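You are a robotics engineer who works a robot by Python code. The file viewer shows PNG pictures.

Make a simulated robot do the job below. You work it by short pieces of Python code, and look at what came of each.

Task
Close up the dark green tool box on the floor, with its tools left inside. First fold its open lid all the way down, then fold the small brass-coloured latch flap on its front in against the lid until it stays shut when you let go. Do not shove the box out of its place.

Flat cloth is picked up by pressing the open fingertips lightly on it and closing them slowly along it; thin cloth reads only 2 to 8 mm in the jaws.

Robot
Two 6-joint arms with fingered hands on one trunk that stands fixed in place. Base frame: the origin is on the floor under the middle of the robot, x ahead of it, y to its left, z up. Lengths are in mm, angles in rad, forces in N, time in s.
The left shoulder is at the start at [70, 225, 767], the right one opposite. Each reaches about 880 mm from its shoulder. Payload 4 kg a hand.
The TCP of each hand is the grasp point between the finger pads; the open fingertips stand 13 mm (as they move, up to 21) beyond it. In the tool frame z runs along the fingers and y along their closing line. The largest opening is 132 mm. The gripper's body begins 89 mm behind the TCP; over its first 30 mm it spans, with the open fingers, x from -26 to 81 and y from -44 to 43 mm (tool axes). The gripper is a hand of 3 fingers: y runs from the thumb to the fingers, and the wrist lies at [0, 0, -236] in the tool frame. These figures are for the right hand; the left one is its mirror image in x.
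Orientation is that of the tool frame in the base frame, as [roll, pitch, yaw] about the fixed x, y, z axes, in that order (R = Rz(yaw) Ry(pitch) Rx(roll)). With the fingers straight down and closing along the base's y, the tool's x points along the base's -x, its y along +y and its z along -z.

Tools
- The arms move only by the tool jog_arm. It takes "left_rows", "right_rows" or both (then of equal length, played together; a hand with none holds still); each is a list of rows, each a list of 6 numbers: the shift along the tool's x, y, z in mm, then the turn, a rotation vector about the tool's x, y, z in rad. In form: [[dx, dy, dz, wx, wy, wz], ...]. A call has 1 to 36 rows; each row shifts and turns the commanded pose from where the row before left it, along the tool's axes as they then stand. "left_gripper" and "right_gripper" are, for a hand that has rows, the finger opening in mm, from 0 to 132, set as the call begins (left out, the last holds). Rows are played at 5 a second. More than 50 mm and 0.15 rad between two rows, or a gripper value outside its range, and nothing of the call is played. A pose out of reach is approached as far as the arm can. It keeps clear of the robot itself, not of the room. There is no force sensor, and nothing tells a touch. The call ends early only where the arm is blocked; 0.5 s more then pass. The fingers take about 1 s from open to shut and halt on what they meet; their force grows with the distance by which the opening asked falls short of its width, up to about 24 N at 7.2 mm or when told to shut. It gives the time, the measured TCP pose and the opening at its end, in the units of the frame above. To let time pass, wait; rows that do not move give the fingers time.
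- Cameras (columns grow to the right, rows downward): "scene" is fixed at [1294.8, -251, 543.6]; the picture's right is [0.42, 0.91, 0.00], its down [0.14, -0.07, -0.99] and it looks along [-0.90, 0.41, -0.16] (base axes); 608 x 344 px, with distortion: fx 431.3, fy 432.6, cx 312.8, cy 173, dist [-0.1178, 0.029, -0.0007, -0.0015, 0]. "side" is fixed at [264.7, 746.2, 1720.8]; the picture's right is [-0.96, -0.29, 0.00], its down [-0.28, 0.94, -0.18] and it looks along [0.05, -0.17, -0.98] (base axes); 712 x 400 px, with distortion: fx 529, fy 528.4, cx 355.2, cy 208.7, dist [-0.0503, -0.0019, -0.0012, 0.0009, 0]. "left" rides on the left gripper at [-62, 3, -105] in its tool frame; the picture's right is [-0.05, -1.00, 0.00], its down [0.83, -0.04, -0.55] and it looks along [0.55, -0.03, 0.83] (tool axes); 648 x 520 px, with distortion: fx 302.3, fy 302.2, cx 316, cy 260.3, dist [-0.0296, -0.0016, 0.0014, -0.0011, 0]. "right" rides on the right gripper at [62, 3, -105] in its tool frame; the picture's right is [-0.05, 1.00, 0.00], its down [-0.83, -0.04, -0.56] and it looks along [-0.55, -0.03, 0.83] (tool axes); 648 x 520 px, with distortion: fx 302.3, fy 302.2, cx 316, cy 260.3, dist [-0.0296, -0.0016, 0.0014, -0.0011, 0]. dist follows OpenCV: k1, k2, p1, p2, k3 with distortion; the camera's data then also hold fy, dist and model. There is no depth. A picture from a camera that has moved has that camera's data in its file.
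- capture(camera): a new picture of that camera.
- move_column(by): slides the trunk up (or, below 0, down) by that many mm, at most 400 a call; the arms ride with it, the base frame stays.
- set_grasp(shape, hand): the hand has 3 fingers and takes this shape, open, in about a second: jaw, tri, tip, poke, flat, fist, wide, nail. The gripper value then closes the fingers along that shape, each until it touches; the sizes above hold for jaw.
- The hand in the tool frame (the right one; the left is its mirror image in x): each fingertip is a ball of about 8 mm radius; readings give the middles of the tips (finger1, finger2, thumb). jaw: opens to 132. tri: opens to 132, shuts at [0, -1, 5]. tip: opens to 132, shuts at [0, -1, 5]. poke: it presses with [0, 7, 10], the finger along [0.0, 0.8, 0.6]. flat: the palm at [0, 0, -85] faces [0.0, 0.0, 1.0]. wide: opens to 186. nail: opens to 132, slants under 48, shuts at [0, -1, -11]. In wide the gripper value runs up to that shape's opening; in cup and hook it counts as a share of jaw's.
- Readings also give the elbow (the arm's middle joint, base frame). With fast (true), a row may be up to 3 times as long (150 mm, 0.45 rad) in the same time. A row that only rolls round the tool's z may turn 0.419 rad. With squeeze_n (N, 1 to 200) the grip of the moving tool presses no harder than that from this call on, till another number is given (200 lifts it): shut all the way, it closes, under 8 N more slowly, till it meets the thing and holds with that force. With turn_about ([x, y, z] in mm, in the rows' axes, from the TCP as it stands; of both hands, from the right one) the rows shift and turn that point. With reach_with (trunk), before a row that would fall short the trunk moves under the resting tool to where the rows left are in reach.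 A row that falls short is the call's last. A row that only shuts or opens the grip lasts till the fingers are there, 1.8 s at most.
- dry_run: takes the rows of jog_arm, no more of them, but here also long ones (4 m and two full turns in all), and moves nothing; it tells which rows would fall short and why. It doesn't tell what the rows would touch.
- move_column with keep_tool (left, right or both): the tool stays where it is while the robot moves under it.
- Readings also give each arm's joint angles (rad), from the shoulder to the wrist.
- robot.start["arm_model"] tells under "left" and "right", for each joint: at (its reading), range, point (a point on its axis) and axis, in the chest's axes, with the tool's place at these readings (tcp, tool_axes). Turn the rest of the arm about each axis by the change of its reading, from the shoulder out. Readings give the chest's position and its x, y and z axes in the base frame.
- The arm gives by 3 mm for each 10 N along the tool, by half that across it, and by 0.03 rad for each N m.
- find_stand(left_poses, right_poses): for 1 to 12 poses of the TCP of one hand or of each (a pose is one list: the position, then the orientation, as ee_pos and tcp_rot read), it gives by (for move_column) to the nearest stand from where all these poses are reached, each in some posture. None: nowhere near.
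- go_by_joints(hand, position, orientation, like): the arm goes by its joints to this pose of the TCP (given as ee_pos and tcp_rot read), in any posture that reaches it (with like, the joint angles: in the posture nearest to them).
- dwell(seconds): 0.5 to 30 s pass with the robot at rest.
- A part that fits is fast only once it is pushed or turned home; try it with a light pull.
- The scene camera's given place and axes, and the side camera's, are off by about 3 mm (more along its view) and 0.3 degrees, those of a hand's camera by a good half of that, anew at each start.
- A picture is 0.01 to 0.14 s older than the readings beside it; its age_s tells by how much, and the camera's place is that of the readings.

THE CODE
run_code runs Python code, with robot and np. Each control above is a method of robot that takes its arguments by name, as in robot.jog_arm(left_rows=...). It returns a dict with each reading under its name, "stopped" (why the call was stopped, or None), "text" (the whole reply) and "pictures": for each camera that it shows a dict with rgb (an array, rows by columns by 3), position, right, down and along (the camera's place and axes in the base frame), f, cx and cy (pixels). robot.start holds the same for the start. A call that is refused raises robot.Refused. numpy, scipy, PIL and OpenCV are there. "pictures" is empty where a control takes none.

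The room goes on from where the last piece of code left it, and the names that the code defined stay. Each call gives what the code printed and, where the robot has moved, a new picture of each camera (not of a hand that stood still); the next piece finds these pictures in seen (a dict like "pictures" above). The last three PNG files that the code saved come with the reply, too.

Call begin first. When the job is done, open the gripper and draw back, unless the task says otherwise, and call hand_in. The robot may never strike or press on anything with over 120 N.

Request:
begin()

```text
The code runs in /workdir/runs/start0.
t: 0.0
left_ee_pos: [83.2, 831.3, 350.3]
left_tcp_rot: [-3.14, 0.0, -3.14]
left_finger_gap: 131.8
left_shape: jaw
left_fingertips: [[-11.8, 74.0, 4.7], [11.9, 73.5, 5.1], [0.0, -74.5, 4.2]]
left_joint angles: [1.806, 1.637, 0.0, 0.56, -0.257, -1.011, 0.072]
left_elbow: [57.7, 548.1, 732.2]
right_ee_pos: [658.5, -225.3, 567.4]
right_tcp_rot: [3.141, -0.002, 3.141]
right_finger_gap: 132.0
right_shape: jaw
right_fingertips: [[11.2, 74.2, 5.5], [-12.3, 73.6, 5.9], [-0.2, -75.7, 4.5]]
right_joint angles: [2.203, 0.0, 0.0, 1.107, 0.0, -1.079, -1.571]
right_elbow: [348.5, -224.8, 934.1]
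trunk travel left (down, up): [-300.0, 540.0]
chest position: [14.9, 0.3, 767.2]
chest axes: [[0.9998, -0.0001, -0.019], [0.0001, 1.0, -0.0001], [0.019, 0.0001, 0.9998]]
at 0 s; pictures: scene, right, left, side
```

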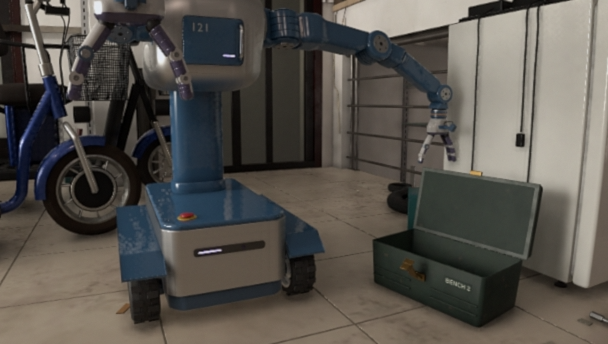

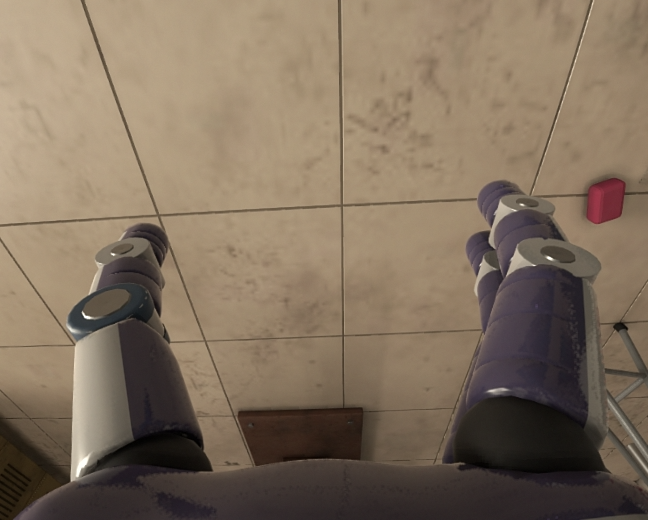

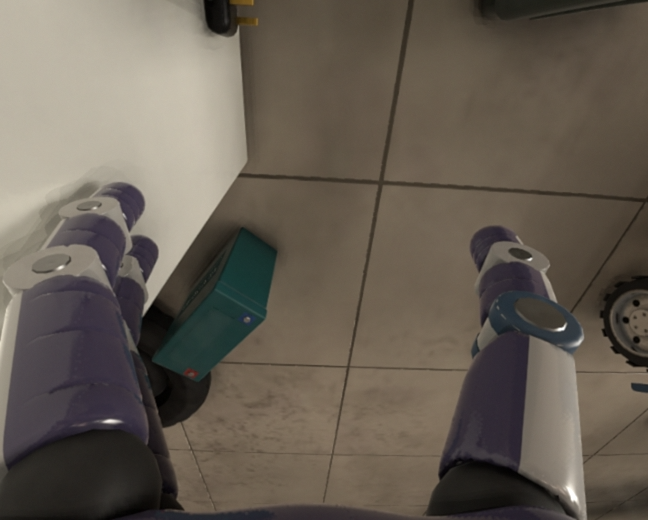

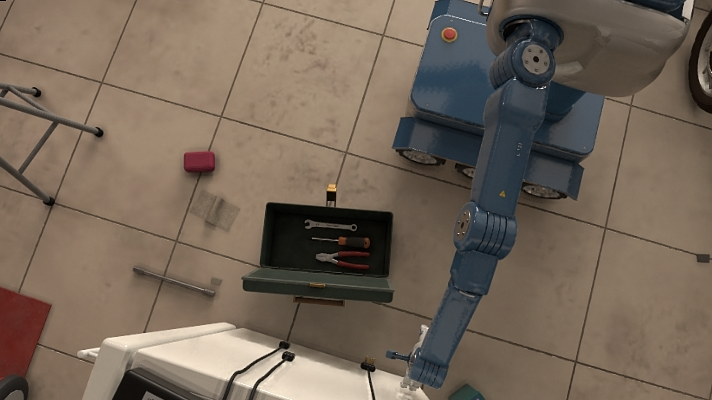

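```python
import cv2, json
from PIL import Image
print(robot.start.keys())
print(robot.start['text'])
P=robot.start['pictures']
for k,v in P.items():
    print(k,{a:b for a,b in v.items() if a!='rgb'})
print(robot.start['arm_model'])
def crop(pic,x0,y0,x1,y1,s,name,gamma=1.0):
    im=pic['rgb'][y0:y1,x0:x1]
    im=cv2.resize(im,None,fx=s,fy=s,interpolation=cv2.INTER_CUBIC)
    im=(255*(im/255.)**gamma).astype(np.uint8)
    Image.fromarray(im).save(name)
crop(P['scene'],360,150,560,340,5,'a.png',0.7)
crop(P['side'],225,170,415,320,6,'b.png',0.7)
```

```text
dict_keys(['stopped', 'text', 't', 'left_ee_pos', 'left_tcp_rot', 'left_finger_gap', 'left_shape', 'left_fingertips', 'left_joint angles', 'left_elbow', 'right_ee_pos', 'right_tcp_rot', 'right_finger_gap', 'right_shape', 'right_fingertips', 'right_joint angles', 'right_elbow', 'trunk travel left (down, up)', 'chest position', 'chest axes', 'pictures', 'arm_model'])
t: 0.0
left_ee_pos: [83.2, 831.3, 350.3]
left_tcp_rot: [-3.14, 0.0, -3.14]
left_finger_gap: 131.8
left_shape: jaw
left_fingertips: [[-11.8, 74.0, 4.7], [11.9, 73.5, 5.1], [0.0, -74.5, 4.2]]
left_joint angles: [1.806, 1.637, 0.0, 0.56, -0.257, -1.011, 0.072]
left_elbow: [57.7, 548.1, 732.2]
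right_ee_pos: [658.5, -225.3, 567.4]
right_tcp_rot: [3.141, -0.002, 3.141]
right_finger_gap: 132.0
right_shape: jaw
right_fingertips: [[11.2, 74.2, 5.5], [-12.3, 73.6, 5.9], [-0.2, -75.7, 4.5]]
right_joint angles: [2.203, 0.0, 0.0, 1.107, 0.0, -1.079, -1.571]
right_elbow: [348.5, -224.8, 934.1]
trunk travel left (down, up): [-300.0, 540.0]
chest position: [14.9, 0.3, 767.2]
chest axes: [[0.9998, -0.0001, -0.019], [0.0001, 1.0, -0.0001], [0.019, 0.0001, 0.9998]]
scene {'position': array([1294.8, -251. ,  543.6]), 'right': array([0.4192, 0.9079, 0.    ]), 'down': array([ 0.1416, -0.0654, -0.9878]), 'along': array([-0.8968,  0.414 , -0.156 ]), 'f': 431.3, 'cx': 312.8, 'cy': 173.0, 'fy': 432.6, 'dist': array([-0.1178,  0.029 , -0.0007, -0.0015,  0.    ]), 'model': 'radial', 'age_s': 0.023}
right {'position': array([ 597.3, -220.1,  671.7]), 'right': array([ 0.0494,  0.9988, -0.0011]), 'down': array([ 0.8318, -0.0405,  0.5537]), 'along': array([ 0.5529, -0.0283, -0.8328]), 'f': 302.3, 'cx': 316.0, 'cy': 260.3, 'fy': 302.2, 'dist': array([-0.0296, -0.0016,  0.0014, -0.0011,  0.    ]), 'model': 'radial', 'age_s': 0.042}
left {'position': array([146. , 834. , 456.2]), 'right': array([ 5.300e-02, -9.986e-01, -8.000e-04]), 'down': array([-0.8295, -0.0444,  0.5567]), 'along': array([-0.556 , -0.0288, -0.8307]), 'f': 302.3, 'cx': 316.0, 'cy': 260.3, 'fy': 302.2, 'dist': array([-0.0296, -0.0016,  0.0014, -0.0011,  0.    ]), 'model': 'radial', 'age_s': 0.039}
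side {'position': array([ 264.7,  746.2, 1720.8]), 'right': array([-0.958 , -0.2867,  0.    ]), 'down': array([-0.2822,  0.9429, -0.1767]), 'along': array([ 0.0507, -0.1693, -0.9843]), 'f': 529.0, 'cx': 355.2, 'cy': 208.7, 'fy': 528.4, 'dist': array([-0.0503, -0.0019, -0.0012,  0.0009,  0.    ]), 'model': 'radial', 'age_s': 0.04}
{'left': {'at': [1.80624, 1.6366, 0.0, 0.56043, -0.25726, -1.01055, 0.07173], 'range': [[-1.15192, 2.96706], [-0.40143, 2.56563], [0.0, 0.0], [0.03491, 2.51327], [-2.86234, 2.86234], [-2.00713, 2.00713], [-3.00197, 3.00197]], 'point': [[55.4, 155.0, 1.4], [55.4, 225.0, 1.4], [49.3, 321.5, -0.2], [42.4, 546.8, -32.9], [43.1, 648.6, -62.3], [60.4, 831.0, -176.3], [62.4, 831.1, -231.3]], 'axis': [[0.0, -1.0, -0.0001], [-0.2517, -0.0001, 0.9678], [0.0, 0.0, 0.0], [-0.9657, -0.0658, -0.2511], [-0.0798, -0.8452, 0.5284], [0.9968, -0.0713, 0.0365], [-0.0367, -0.0004, 0.9993]], 'slides': [False, False, False, False, False, False, False], 'tcp': [69.0, 831.1, -412.5], 'tool_axes': [[-0.9993, -0.0003, -0.0367], [-0.0003, 1.0, 0.0004], [0.0367, 0.0004, -0.9993]]}, 'right': {'at': [2.2033, -0.00017, 0.0, 1.10671, 0.0, -1.07914, -1.5708], 'range': [[-1.15192, 2.96706], [-0.40143, 2.56563], [0.0, 0.0], [0.03491, 2.51327], [-2.86234, 2.86234], [-2.00713, 2.00713], [-3.00197, 3.00197]], 'point': [[55.4, -155.0, 1.4], [55.4, -225.0, 1.4], [132.4, -225.0, 60.1], [330.1, -225.0, 173.1], [434.5, -225.0, 155.4], [628.4, -225.0, 60.5], [630.4, -225.0, 5.5]], 'axis': [[0.0, -1.0, -0.0001], [0.6063, 0.0001, -0.7952], [0.0, 0.0, 0.0], [-0.0001, 1.0, 0.0], [0.8981, 0.0001, -0.4397], [0.0001, -1.0, 0.0], [0.0364, 0.0, -0.9993]], 'slides': [False, False, False, False, False, False, False], 'tcp': [637.0, -225.0, -175.7], 'tool_axes': [[-0.9993, -0.0001, -0.0364], [-0.0001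, 1.0, 0.0], [0.0364, 0.0, -0.9993]]}}
at 0 s; pictures: a.png, b.png
```

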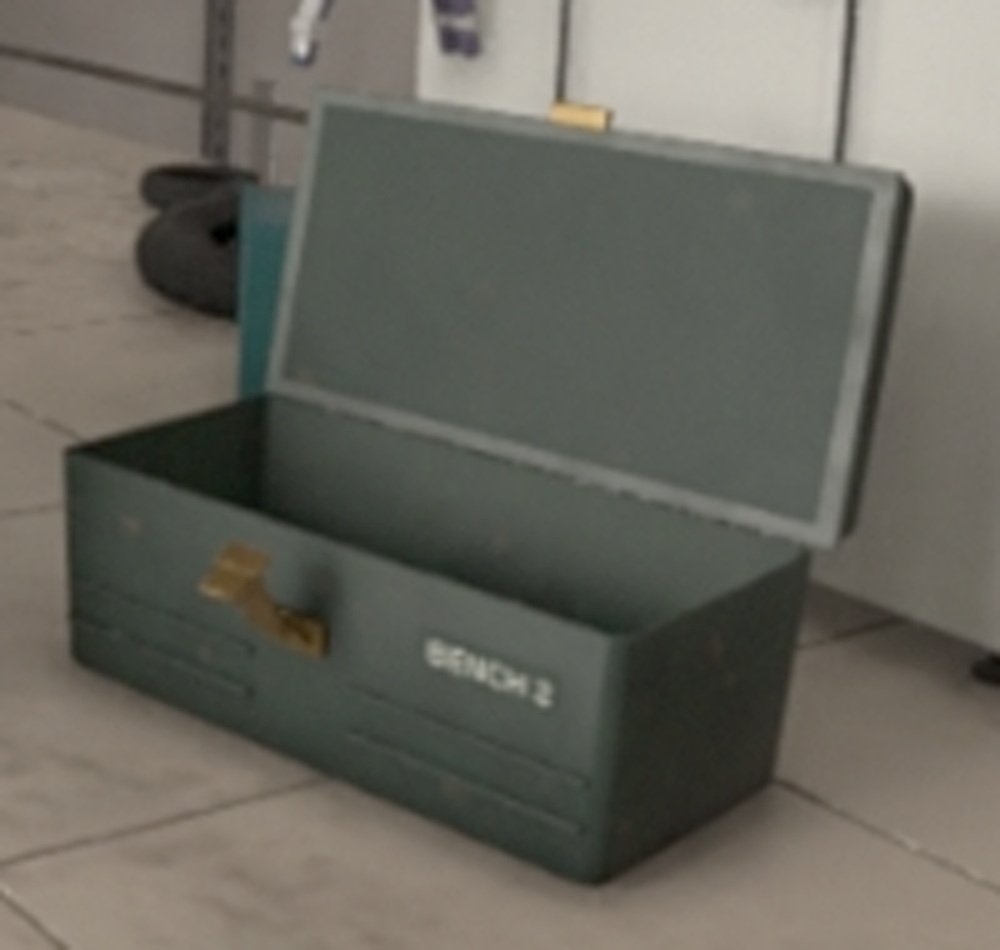

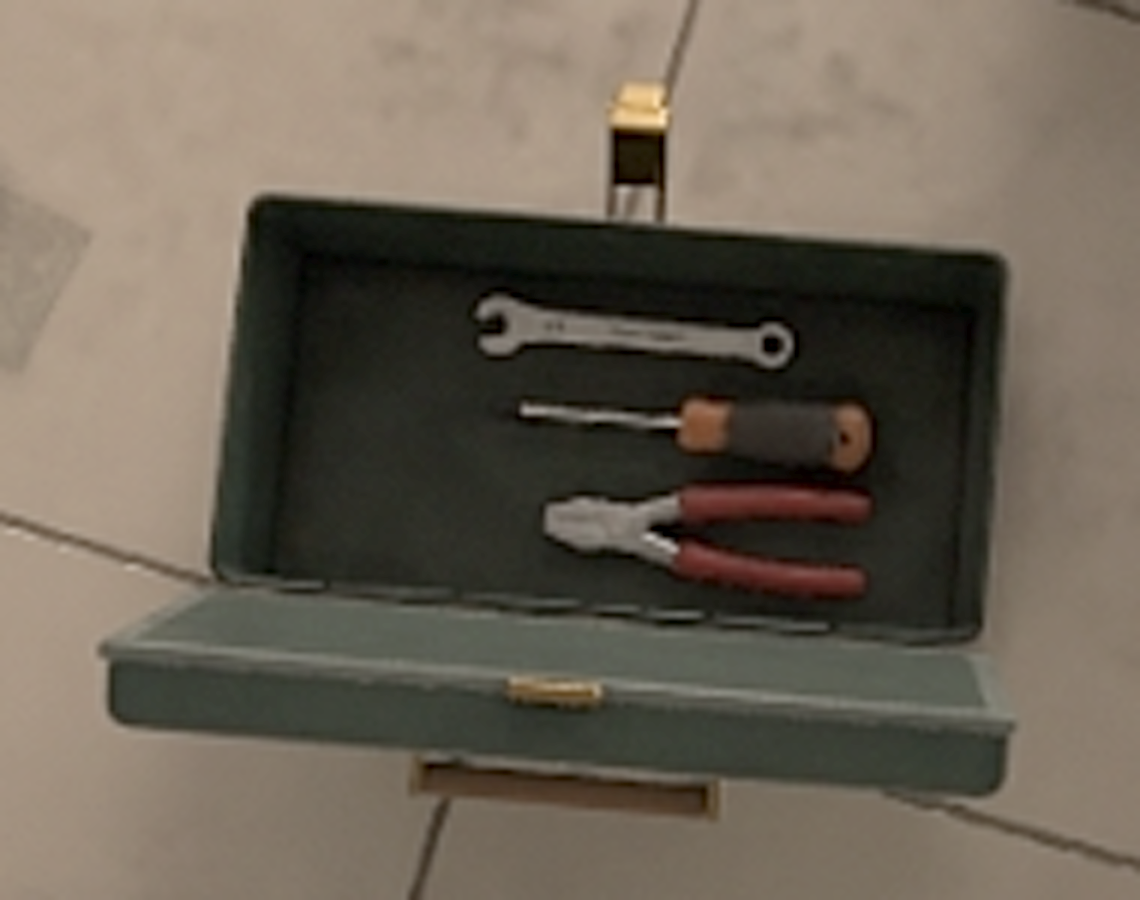

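```python
from scipy.spatial.transform import Rotation as Rot
np.set_printoptions(precision=3,suppress=True)
def KK(p): return np.array([[p['f'],0,p['cx']],[0,p['fy'],p['cy']],[0,0,1.]])
def ray(p,uv):
    n=cv2.undistortPoints(np.array([[uv]],float),KK(p),np.array(p['dist'],float))[0,0]
    d=p['right']*n[0]+p['down']*n[1]+p['along']
    return np.array(p['position'],float),d/np.linalg.norm(d)
def proj(p,X):
    X=np.atleast_2d(np.array(X,float))-p['position']
    c=np.stack([X@p['right'],X@p['down'],X@p['along']],1)
    return cv2.projectPoints(c,np.zeros(3),np.zeros(3),KK(p),np.array(p['dist'],float))[0][:,0]
def tri(*obs):
    A=np.zeros((3,3));b=np.zeros(3);rs=[]
    for p,uv in obs:
        o,d=ray(p,uv);M=np.eye(3)-np.outer(d,d);A+=M;b+=M@o;rs.append((o,M))
    X=np.linalg.solve(A,b)
    return X,[round(float(np.linalg.norm(M@(X-o))),1) for o,M in rs]
def onz(p,uv,z):
    o,d=ray(p,uv);return o+d*(z-o[2])/d[2]
sc=lambda u,v:(360+(u+.5)/5-.5,150+(v+.5)/5-.5)
sd=lambda u,v:(225+(u+.5)/6-.5,170+(v+.5)/6-.5)
pts={'F-':((66,452),(1008,255)),'F+':((618,638),(252,197)),'B+':((810,545),(212,582)),'B-':((268,395),(982,642)),
'L-':((316,90),(1015,722)),'L+':((897,172),(102,652)),'keeper':((580,115),(555,690)),'latchtip':((245,548),(638,125)),'latchtab':((222,588),(642,88))}
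W={}
for k,(a,b) in pts.items():
    W[k],e=tri((P['scene'],sc(*a)),(P['side'],sd(*b)));print(k,W[k],e)
print(onz(P['scene'],sc(598,884),0),onz(P['scene'],sc(72,660),0),onz(P['scene'],sc(775,783),0))
crop(P['scene'],390,245,440,295,18,'a.png',0.6)
crop(P['side'],310,175,355,220,20,'b.png',0.6)
crop(P['side'],60,260,520,400,3,'c.png',0.8)
```

```text
F- [231.4   447.02  137.761] [5.3, 5.3]
F+ [604.126 527.455 140.407] [8.5, 8.5]
B+ [561.085 718.676 141.058] [8.9, 8.9]
B- [188.316 636.747 138.043] [7.6, 7.6]
L- [173.901 678.539 338.498] [8.0, 8.0]
L+ [558.952 764.635 341.778] [8.4, 8.4]
keeper [366.844 723.089 347.054] [7.9, 7.9]
latchtip [428.379 435.803 143.181] [7.6, 7.6]
latchtab [434.953 414.762 127.054] [5.9, 5.9]
[585.208 537.993   0.   ] [224.566 454.38    0.   ] [550.419 709.856   0.   ]
at 0 s; pictures: a.png, b.png, c.png
```

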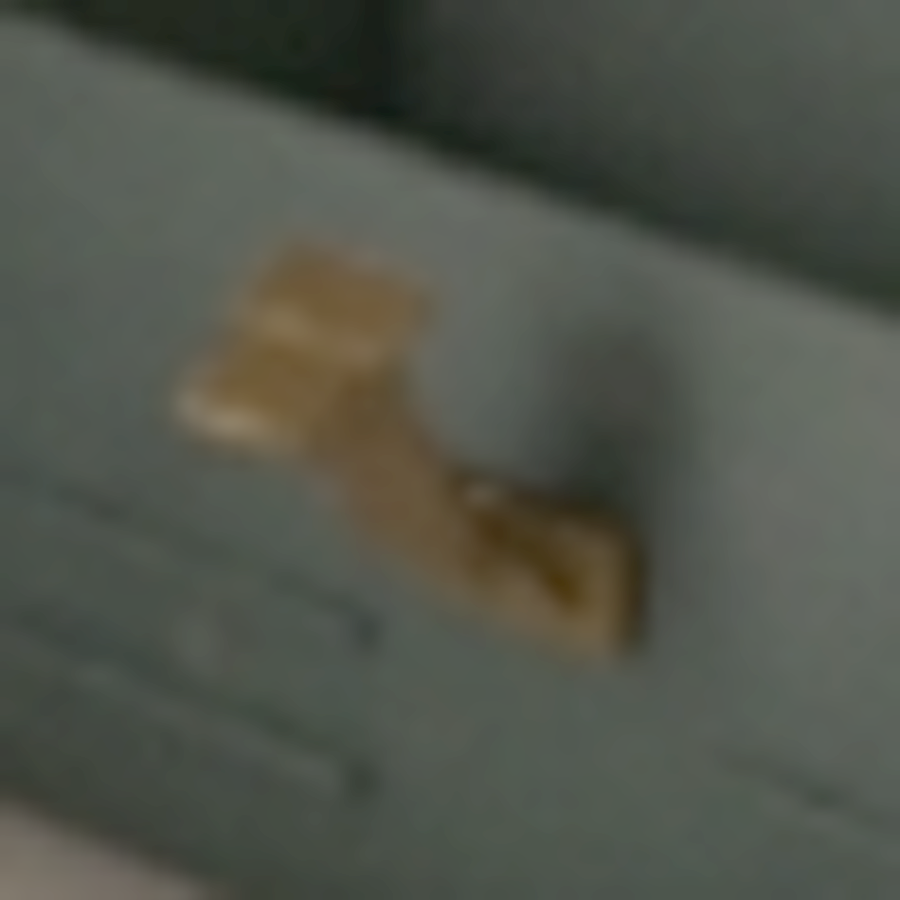

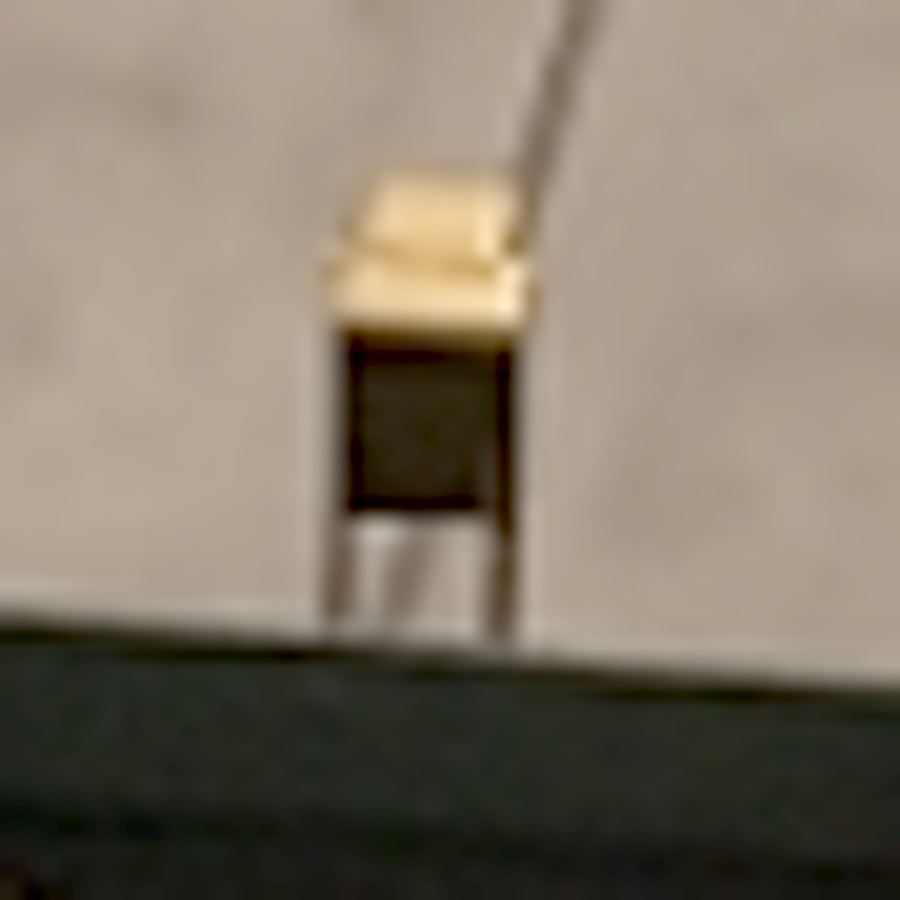

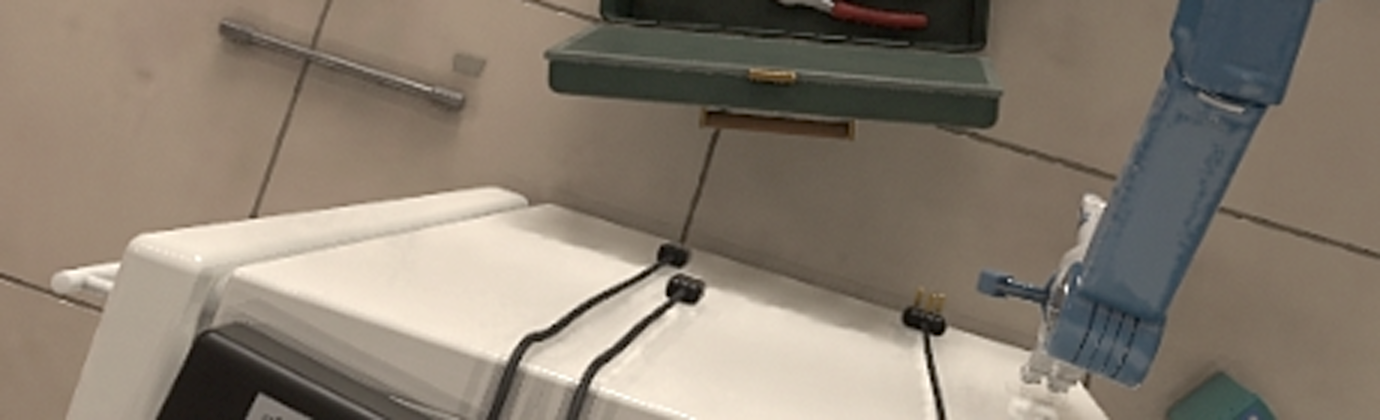

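```python
s=P['side']
c3=lambda u,v:(60+(u+.5)/3-.5,260+(v+.5)/3-.5)
print('fridge bottom',onz(s,c3(553,203),30),onz(s,c3(1040,350),30), onz(P['left'],(246,162),30),onz(P['left'],(146,312),30))
print('plug1',tri((s,c3(672,255)),(P['scene'],(520,139))))
print('plug3',tri((s,c3(925,320)),(P['left'],(222,15))))
print('base corner',onz(s,(400,117),200),onz(s,(393,148),200),onz(s,(578,198),200))
print('pink',onz(s,(199,161),20))
print('tips in scene',proj(P['scene'],[[83.2,831.3-74.5,346],[83.2+12,831.3+74,346]]))
crop(P['scene'],400,0,608,200,5,'a.png',0.8)
yaw=np.radians(12.3)
for z in (430,):
    print(robot.find_stand(left_poses=[[400,720,400,np.pi,0,np.pi+yaw],[400,520,190,np.pi,0,np.pi+yaw],[430,400,110,np.pi,0,np.pi+yaw]]))
```

```text
fridge bottom [577.647 918.496  30.   ] [ 49.422 915.12   30.   ] [ 21.043 925.747  30.   ] [-276.942 1141.425   30.   ]
plug1 (array([391.951, 881.612, 445.939]), [8.2, 8.2])
plug3 (array([176.192, 909.637, 148.533]), [2.6, 2.6])
base corner [294.235 176.207 200.   ] [287.819 275.849 200.   ] [-278.529  265.387  200.   ]
pink [898.279 448.243  20.   ]
tips in scene [[426.134 161.166]
 [459.33  159.441]]
{'stopped': None, 'text': 'by: -100.0', 'by': -100.0, 'pictures': {}}
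at 0 s; pictures: scene, side, a.png
```

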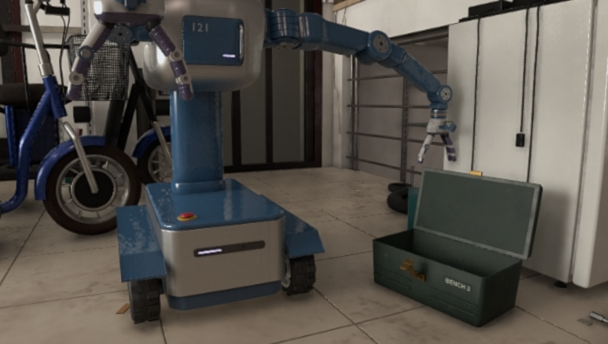

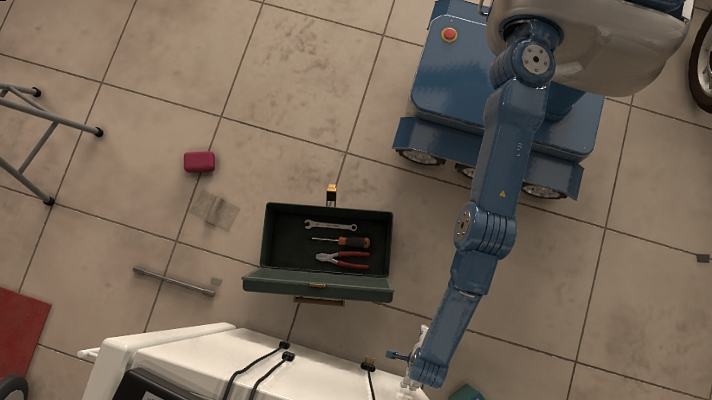

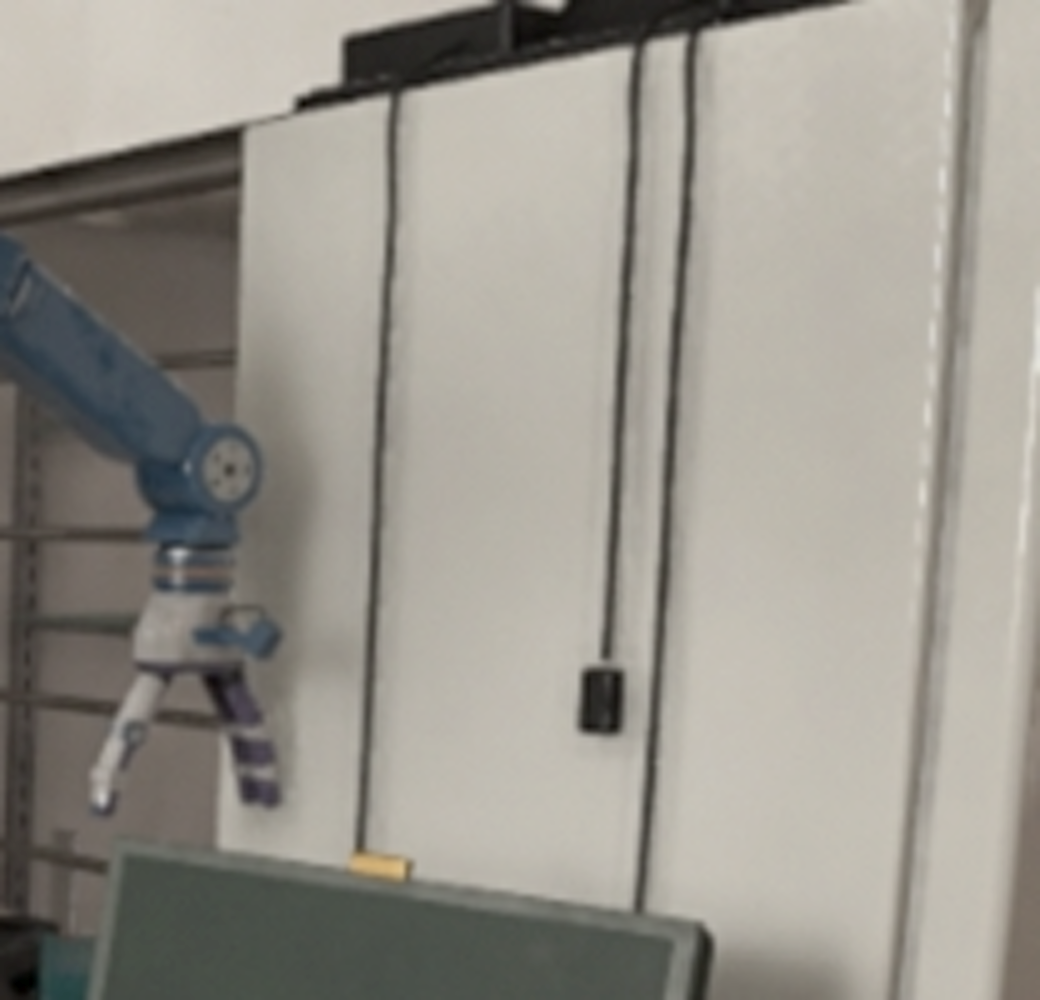

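```python
from scipy.spatial.transform import Slerp
last=dict(robot.start)
def upd(r):
    global last
    for k,v in r.items():
        if k not in('pictures',): last[k]=v
    return r
def pose(h='left'):
    return np.array(last[h+'_ee_pos'],float),Rot.from_euler('xyz',last[h+'_tcp_rot'])
def mkrows(p0,R0,way,step=30,astep=0.1):
    rows=[]
    for p1,R1 in way:
        p1=np.array(p1,float)
        ang=(R0.inv()*R1).magnitude()
        n=max(1,int(np.ceil(max(np.linalg.norm(p1-p0)/step,ang/astep)-1e-6)))
        sl=Slerp([0,1],Rot.concatenate([R0,R1]))
        pp,RR=p0,R0
        for i in range(1,n+1):
            pn=p0+(p1-p0)*i/n;Rn=sl(i/n)
            rows.append([float(x) for x in list(RR.inv().apply(pn-pp))+list((RR.inv()*Rn).as_rotvec())])
            pp,RR=pn,Rn
        p0,R0=p1,R1
    return rows
def show(h='left'):
    print('t',last['t'],'stopped',last['stopped'],h,last[h+'_ee_pos'],last[h+'_tcp_rot'],'gap',last[h+'_finger_gap'],'tips',last[h+'_fingertips'],'q',last[h+'_joint angles'],'elbow',last[h+'_elbow'],'chest',last['chest position'])
def dry(way,h='left',**k):
    rows=mkrows(*pose(h),way,step=k.get('step',200),astep=k.get('astep',0.5))
    r=robot.dry_run(**{h+'_rows':rows});print(r['text'])
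def go(way,h='left',grip=None,step=30,astep=0.1,start=None,**k):
    p0,R0=start if start is not None else pose(h)
    rows=mkrows(p0,R0,way,step,astep)
    for i in range(0,len(rows),36):
        a={h+'_rows':rows[i:i+36]}
        if grip is not None:a[h+'_gripper']=grip
        r=upd(robot.jog_arm(**a,**k))
        if r['stopped']: print(r['text']);break
    show(h)
    print(' err',pose(h)[0]-np.array(way[-1][0]),(pose(h)[1]*way[-1][1].inv()).as_rotvec())
    return r
Rd=lambda y:Rot.from_euler('xyz',[np.pi,0,np.pi+y])
way=[([83,740,360],Rd(0)),([83,680,470],Rd(0)),([430,560,470],Rd(yaw))]
dry(way)
r=go(way[:2])
print(r['text'])
```

```text
left hand would fall short: row 1, 2, 3, 4 (row 1: the arm is stretched; short by 91.0 mm and 0.0 rad; another posture of the arm reaches the last pose; with reach_with the robot looks for a place from which the rows are in reach)
left fingertips at the last pose, as now bent (base frame): [[425.0, 633.0, 466.0], [402.0, 628.0, 466.0], [445.0, 485.0, 467.0]]
t 1.1 stopped None left [82.5, 830.1, 351.1] [-3.141, 0.0, -3.14] gap 131.8 tips [[-11.8, 74.0, 4.7], [11.9, 73.5, 5.1], [0.0, -74.5, 4.2]] q [1.651, 1.592, 0.0, 0.578, -0.077, -0.991, 0.021] elbow [66.0, 549.3, 735.7] chest [13.8, -0.5, 766.1]
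 err [  -0.5  150.1 -118.9] [-0.001 -0.     0.002]
t: 1.1
left_ee_pos: [82.5, 830.1, 351.1]
left_tcp_rot: [-3.141, 0.0, -3.14]
left_finger_gap: 131.8
left_shape: jaw
left_fingertips: [[-11.8, 74.0, 4.7], [11.9, 73.5, 5.1], [0.0, -74.5, 4.2]]
left_joint angles: [1.651, 1.592, 0.0, 0.578, -0.077, -0.991, 0.021]
left_elbow: [66.0, 549.3, 735.7]
left hand out of reach, approached as far as the arm can: row 1 (row 1: the arm is stretched; short by 22.0 mm and 0.0 rad)
right_ee_pos: [658.5, -225.3, 567.4]
right_tcp_rot: [3.141, -0.003, 3.141]
right_finger_gap: 132.0
right_shape: jaw
right_fingertips: [[11.2, 74.2, 5.5], [-12.3, 73.6, 5.9], [-0.2, -75.7, 4.5]]
right_joint angles: [2.199, 0.0, 0.0, 1.1, 0.0, -1.082, -1.571]
right_elbow: [348.6, -226.8, 932.3]
left joints allow a turn about the tool's z of: [2.967, -2.967]
trunk travel left (down, up): [-300.0, 540.0]
chest position: [13.8, -0.5, 766.1]
chest axes: [[0.9998, -0.0001, -0.019], [0.0001, 1.0, -0.0001], [0.019, 0.0001, 0.9998]]
at 1 s; pictures: scene, side
```

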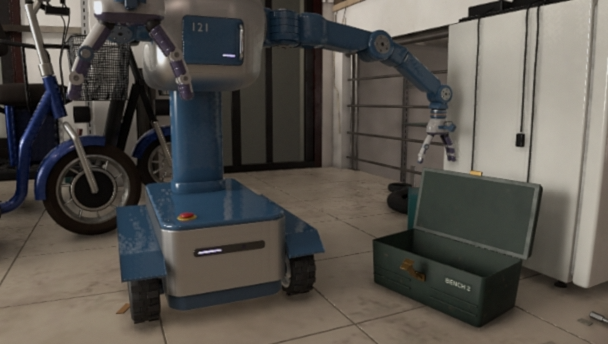

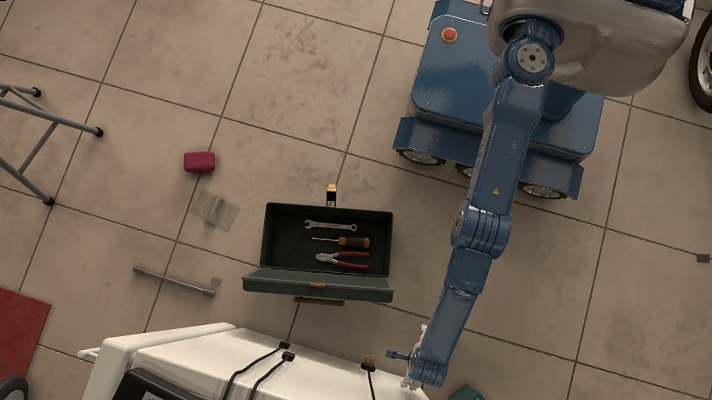

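```python
from scipy.optimize import least_squares
AM=robot.start['arm_model']
def fk(q,h='left',all=False):
    m=AM[h];R=np.eye(3);t=np.zeros(3);pts=[]
    for i in range(7):
        pts.append(R@np.array(m['point'][i])+t)
        ax=np.array(m['axis'][i])
        if np.linalg.norm(ax)<.1: continue
        Ri=Rot.from_rotvec(ax/np.linalg.norm(ax)*(q[i]-m['at'][i])).as_matrix();p=np.array(m['point'][i])
        t=R@(p-Ri@p)+t;R=R@Ri
    pos=R@np.array(m['tcp'])+t;Rt=R@np.array(m['tool_axes']).T
    return (pos,Rt,pts) if all else (pos,Rt)
CA=np.array(robot.start['chest axes']).T
def fkb(q,h='left',cz=None):
    c=np.array(last['chest position'],float)
    if cz is not None:c[2]=cz
    p,R,pts=fk(q,h,True)
    return c+CA@p,Rot.from_matrix(CA@R),[c+CA@x for x in pts]
p,R,pts_=fkb(last['left_joint angles']);print(p,R.as_euler('xyz'),np.array(pts_))
idx=[0,1,3,4,5,6]
def ik(p,R,q0,h='left',cz=None):
    rg=np.array(AM[h]['range'])[idx]
    def f(x):
        q=np.zeros(7);q[idx]=x;pp,RR,_=fkb(q,h,cz)
        return np.r_[pp-p,300*(RR*R.inv()).as_rotvec()]
    x0=np.clip(np.array(q0)[idx],rg[:,0]+1e-3,rg[:,1]-1e-3)
    s=least_squares(f,x0,bounds=(rg[:,0],rg[:,1]))
    q=np.zeros(7);q[idx]=s.x
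    return q,np.linalg.norm(s.fun)
def sim(way,h='left',cz=None,start=None,q0=None,step=40):
    p0,R0=start if start is not None else pose(h)
    q=q0 if q0 is not None else last[h+'_joint angles']
    for p1,R1 in way:
        p1=np.array(p1,float);n=max(1,int(np.ceil(max(np.linalg.norm(p1-p0)/step,(R0.inv()*R1).magnitude()/.15))))
        sl=Slerp([0,1],Rot.concatenate([R0,R1]));em=0
        for i in range(1,n+1):
            q,e=ik(p0+(p1-p0)*i/n,sl(i/n),q,h,cz);em=max(em,e)
        pts=fkb(q,h,cz)[2]
        print(np.round(p1),'maxerr %.1f'%em,'q',np.round(q,2),'elbow',np.round(pts[3]),'wrist',np.round(pts[5]))
        p0,R0=p1,R1
    return q
print(pose()[0])
for cz in (766,866,966):
    print(cz)
    sim([([83,830,350],Rd(0)),([83,810,350],Rd(0)),([83,790,350],Rd(0)),([83,740,350],Rd(0)),([83,700,350],Rd(0))],cz=cz)
print()
sim([([110,815,350],Rd(0)),([150,800,380],Rd(0)),([220,790,420],Rd(0)),([300,760,450],Rd(0)),([430,560,470],Rd(yaw))])
```

```text
[ 74.474 829.498 351.388] [ 3.14   0.016 -3.142] [[ 69.231 154.495 766.432]
 [ 69.237 224.495 766.425]
 [ 67.255 321.18  766.242]
 [ 64.837 546.918 736.018]
 [ 65.123 648.395 705.515]
 [ 70.826 829.099 587.711]
 [ 71.67  829.268 532.682]]
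[ 82.5 830.1 351.1]
766
[ 83. 830. 350.] maxerr 0.0 q [ 1.96  1.66  0.    0.56 -0.45 -1.03  0.15] elbow [ 53. 546. 728.] wrist [ 83. 830. 586.]
[ 83. 810. 350.] maxerr 13.0 q [ 1.65  1.57  0.    0.6  -0.09 -0.99  0.05] elbow [ 72. 547. 736.] wrist [ 84. 825. 581.]
[ 83. 790. 350.] maxerr 27.2 q [ 1.65  1.57  0.    0.63 -0.1  -1.    0.06] elbow [ 72. 547. 736.] wrist [ 85. 821. 575.]
[ 83. 740. 350.] maxerr 61.8 q [ 1.66  1.57  0.    0.7  -0.11 -0.99  0.07] elbow [ 72. 547. 736.] wrist [ 87. 809. 556.]
[ 83. 700. 350.] maxerr 88.1 q [ 1.66  1.57  0.    0.77 -0.12 -0.97  0.09] elbow [ 72. 547. 736.] wrist [ 90. 796. 538.]
866
[ 83. 830. 350.] maxerr 20.0 q [ 2.97  2.    0.    0.19 -1.47 -1.08  0.13] elbow [ 75. 518. 729.] wrist [ 82. 806. 593.]
[ 83. 810. 350.] maxerr 5.3 q [ 2.97  2.01  0.    0.19 -1.47 -1.1   0.13] elbow [ 75. 516. 726.] wrist [ 83. 804. 588.]
[ 83. 790. 350.] maxerr 0.0 q [ 2.52  1.94  0.    0.57 -1.15 -0.97  0.32] elbow [ 25. 525. 754.] wrist [ 83. 790. 586.]
[ 83. 740. 350.] maxerr 2.4 q [ 1.62  1.57  0.    1.01 -0.09 -0.57  0.08] elbow [ 71. 547. 836.] wrist [ 83. 742. 585.]
[ 83. 700. 350.] maxerr 23.4 q [ 1.62  1.57  0.    1.1  -0.11 -0.51  0.1 ] elbow [ 71. 547. 836.] wrist [ 85. 719. 568.]
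966
[ 83. 830. 350.] maxerr 61.0 q [ 2.97  2.14  0.    0.23 -1.53 -0.87  0.17] elbow [ 68. 496. 789.] wrist [ 80. 762. 614.]
[ 83. 810. 350.] maxerr 46.9 q [ 2.97  2.15  0.    0.23 -1.53 -0.89  0.17] elbow [ 68. 494. 786.] wrist [ 81. 758. 608.]
[ 83. 790. 350.] maxerr 32.8 q [ 2.97  2.16  0.    0.24 -1.53 -0.9   0.17] elbow [ 67. 492. 784.] wrist [ 81. 753. 602.]
[ 83. 740. 350.] maxerr 15.5 q [ 2.88  2.19  0.    0.35 -1.51 -0.91  0.25] elbow [ 51. 488. 779.] wrist [ 83. 740. 586.]
[ 83. 700. 350.] maxerr 0.0 q [ 2.47  2.12  0.    0.84 -1.41 -0.75  0.57] elbow [-11. 500. 816.] wrist [ 83. 700. 586.]

[110. 815. 350.] maxerr 7.7 q [ 1.8   1.57  0.    0.61 -0.27 -0.99  0.16] elbow [ 76. 547. 737.] wrist [111. 824. 583.]
[150. 800. 380.] maxerr 23.9 q [ 2.08  1.57  0.    0.59 -0.59 -1.11  0.31] elbow [ 84. 547. 740.] wrist [157. 828. 608.]
[220. 790. 420.] maxerr 25.5 q [ 2.53  1.57  0.    0.66 -1.06 -1.26  0.56] elbow [ 94. 547. 749.] wrist [234. 816. 650.]
[300. 760. 450.] maxerr 22.4 q [ 2.81  1.57  0.    0.88 -1.35 -1.35  0.85] elbow [ 98. 547. 757.] wrist [311. 772. 684.]
[430. 560. 470.] maxerr 20.5 q [ 2.66  1.24  0.    1.56 -1.24 -1.09  1.78] elbow [144. 530. 845.] wrist [430. 560. 706.]
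at 1 s; pictures: none, as the robot has not moved
```

```python
way=[([83,815,322],Rd(0)),([83,795,295],Rd(0))]
sim(way);dry(way,step=10)
```

```text
[ 83. 815. 322.] maxerr 0.0 q [ 1.99  1.69  0.    0.64 -0.52 -0.95  0.19] elbow [ 46. 545. 723.] wrist [ 83. 815. 558.]
[ 83. 795. 295.] maxerr 0.0 q [ 1.93  1.69  0.    0.75 -0.49 -0.84  0.21] elbow [ 43. 545. 725.] wrist [ 83. 795. 531.]
every row is in reach
left fingertips at the last pose, as now bent (base frame): [[95.0, 868.0, 291.0], [71.0, 868.0, 291.0], [83.0, 719.0, 292.0]]
at 1 s; pictures: scene, side
```

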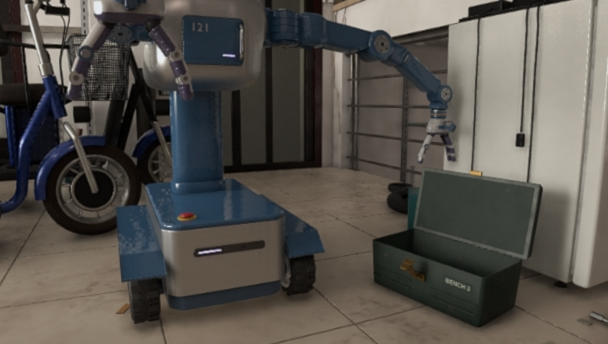

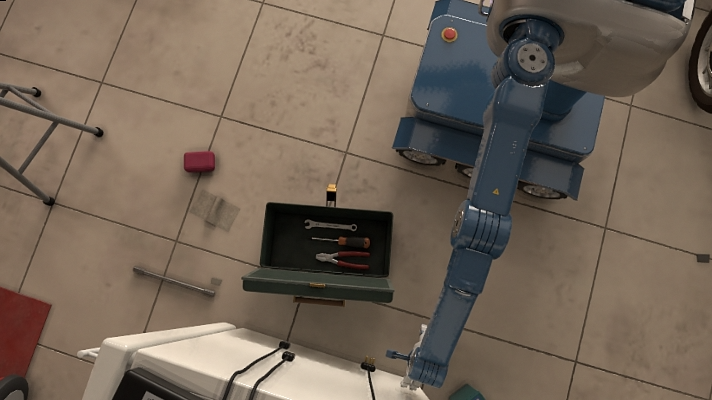

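```python
r=go(way,step=10,grip=70)
if np.linalg.norm(pose()[0]-way[-1][0])<6:
    r=upd(robot.move_column(by=160));show()
    way=[([200,780,455],Rd(0)),([320,700,455],Rd(0.1)),([480,580,455],Rd(yaw))]
    sim(way);dry(way,step=30)
```

```text
t 3.3 stopped None left [83.7, 792.9, 295.6] [-3.138, 0.0, -3.14] gap 67.8 tips [[-11.9, 41.8, 4.6], [11.8, 42.1, 4.8], [-0.1, -42.0, 4.0]] q [1.576, 1.567, 0.0, 0.784, 0.017, -0.789, -0.009] elbow [71.4, 547.8, 736.6] chest [13.5, -0.2, 766.4]
 err [ 0.7 -2.1  0.6] [-0.004 -0.     0.002]
t 5.7 stopped None left [83.0, 794.2, 454.8] [-3.14, -0.002, -3.14] gap 68.8 tips [[-11.9, 41.8, 4.6], [11.8, 42.1, 4.8], [0.1, -44.0, 4.2]] q [1.585, 1.576, 0.0, 0.784, 0.003, -0.789, -0.009] elbow [69.5, 550.2, 897.9] chest [17.9, -0.2, 924.9]
[200. 780. 455.] maxerr 0.0 q [ 1.54  1.33  0.    0.77  0.05 -0.79  0.2 ] elbow [148. 538. 893.] wrist [200. 780. 691.]
[320. 700. 455.] maxerr 0.0 q [ 1.83  1.21  0.    1.05 -0.41 -0.66  0.8 ] elbow [190. 527. 925.] wrist [320. 700. 691.]
[480. 580. 455.] maxerr 0.0 q [ 1.7   0.76  0.    1.01 -0.14 -0.65  1.14] elbow [309. 447. 925.] wrist [480. 580. 691.]
every row is in reach
left fingertips at the last pose, as now bent (base frame): [[482.0, 622.0, 452.0], [458.0, 617.0, 452.0], [488.0, 535.0, 453.0]]
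at 6 s; pictures: scene, right, left, side
```

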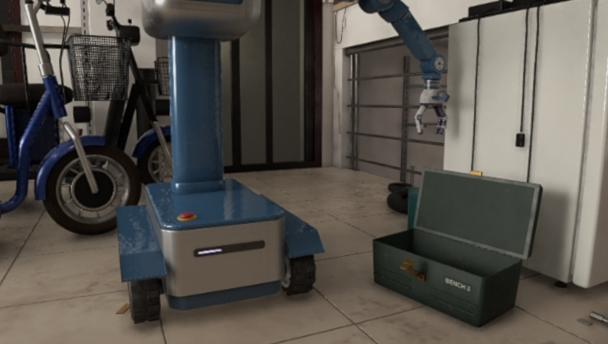

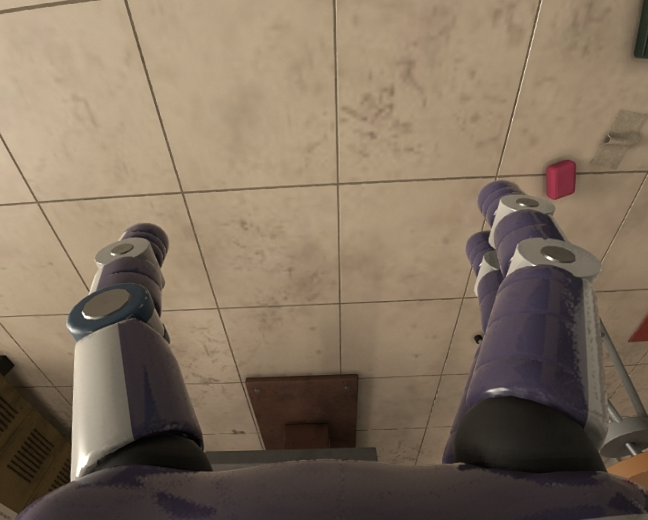

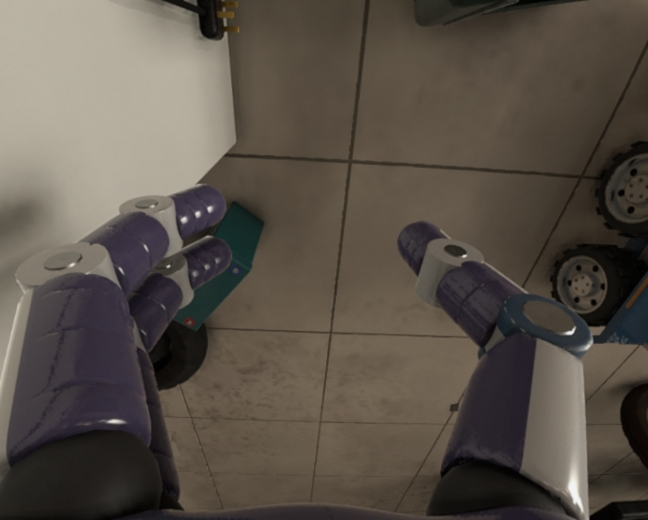

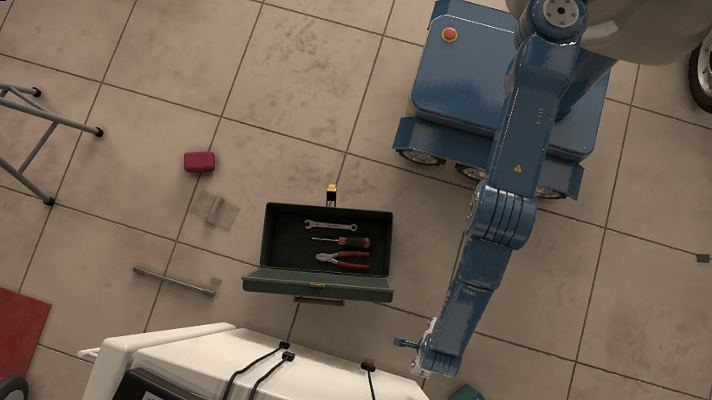

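```python
r=go([([200,778,455],Rd(0)),([330,735,455],Rd(0.15)),([400,735,440],Rd(yaw))],step=25)
V1=robot.capture(camera='left')['pictures']['left']
Image.fromarray(V1['rgb']).resize((1296,1040),Image.BICUBIC).save('a.png')
r=go([([480,580,440],Rd(yaw))],step=25,grip=132)
V2=robot.capture(camera='left')['pictures']['left']
Image.fromarray(V2['rgb']).resize((1296,1040),Image.BICUBIC).save('b.png')
```

```text
t 9.1 stopped None left [383.7, 732.9, 444.7] [-3.126, -0.017, -2.948] gap 68.6 tips [[-12.4, 43.4, 5.5], [11.9, 43.5, 4.7], [0.1, -44.0, 4.2]] q [0.962, 0.925, 0.0, 0.07, 0.536, -1.171, 0.705] elbow [210.0, 481.9, 792.9] chest [17.3, -0.3, 927.3]
 err [-16.3  -2.1   4.7] [-0.019  0.013 -0.021]
t 11.6 stopped None left [479.1, 579.9, 438.5] [3.128, 0.013, -2.926] gap 131.8 tips [[-11.8, 73.8, 5.5], [11.4, 75.0, 5.9], [-0.5, -74.6, 5.4]] q [1.705, 0.778, 0.0, 1.07, -0.155, -0.571, 1.138] elbow [306.2, 453.8, 930.7] chest [17.5, -0.3, 927.4]
 err [-0.9 -0.1 -1.5] [ 0.016 -0.01   0.001]
at 12 s; pictures: scene, left, side, a.png, b.png
```

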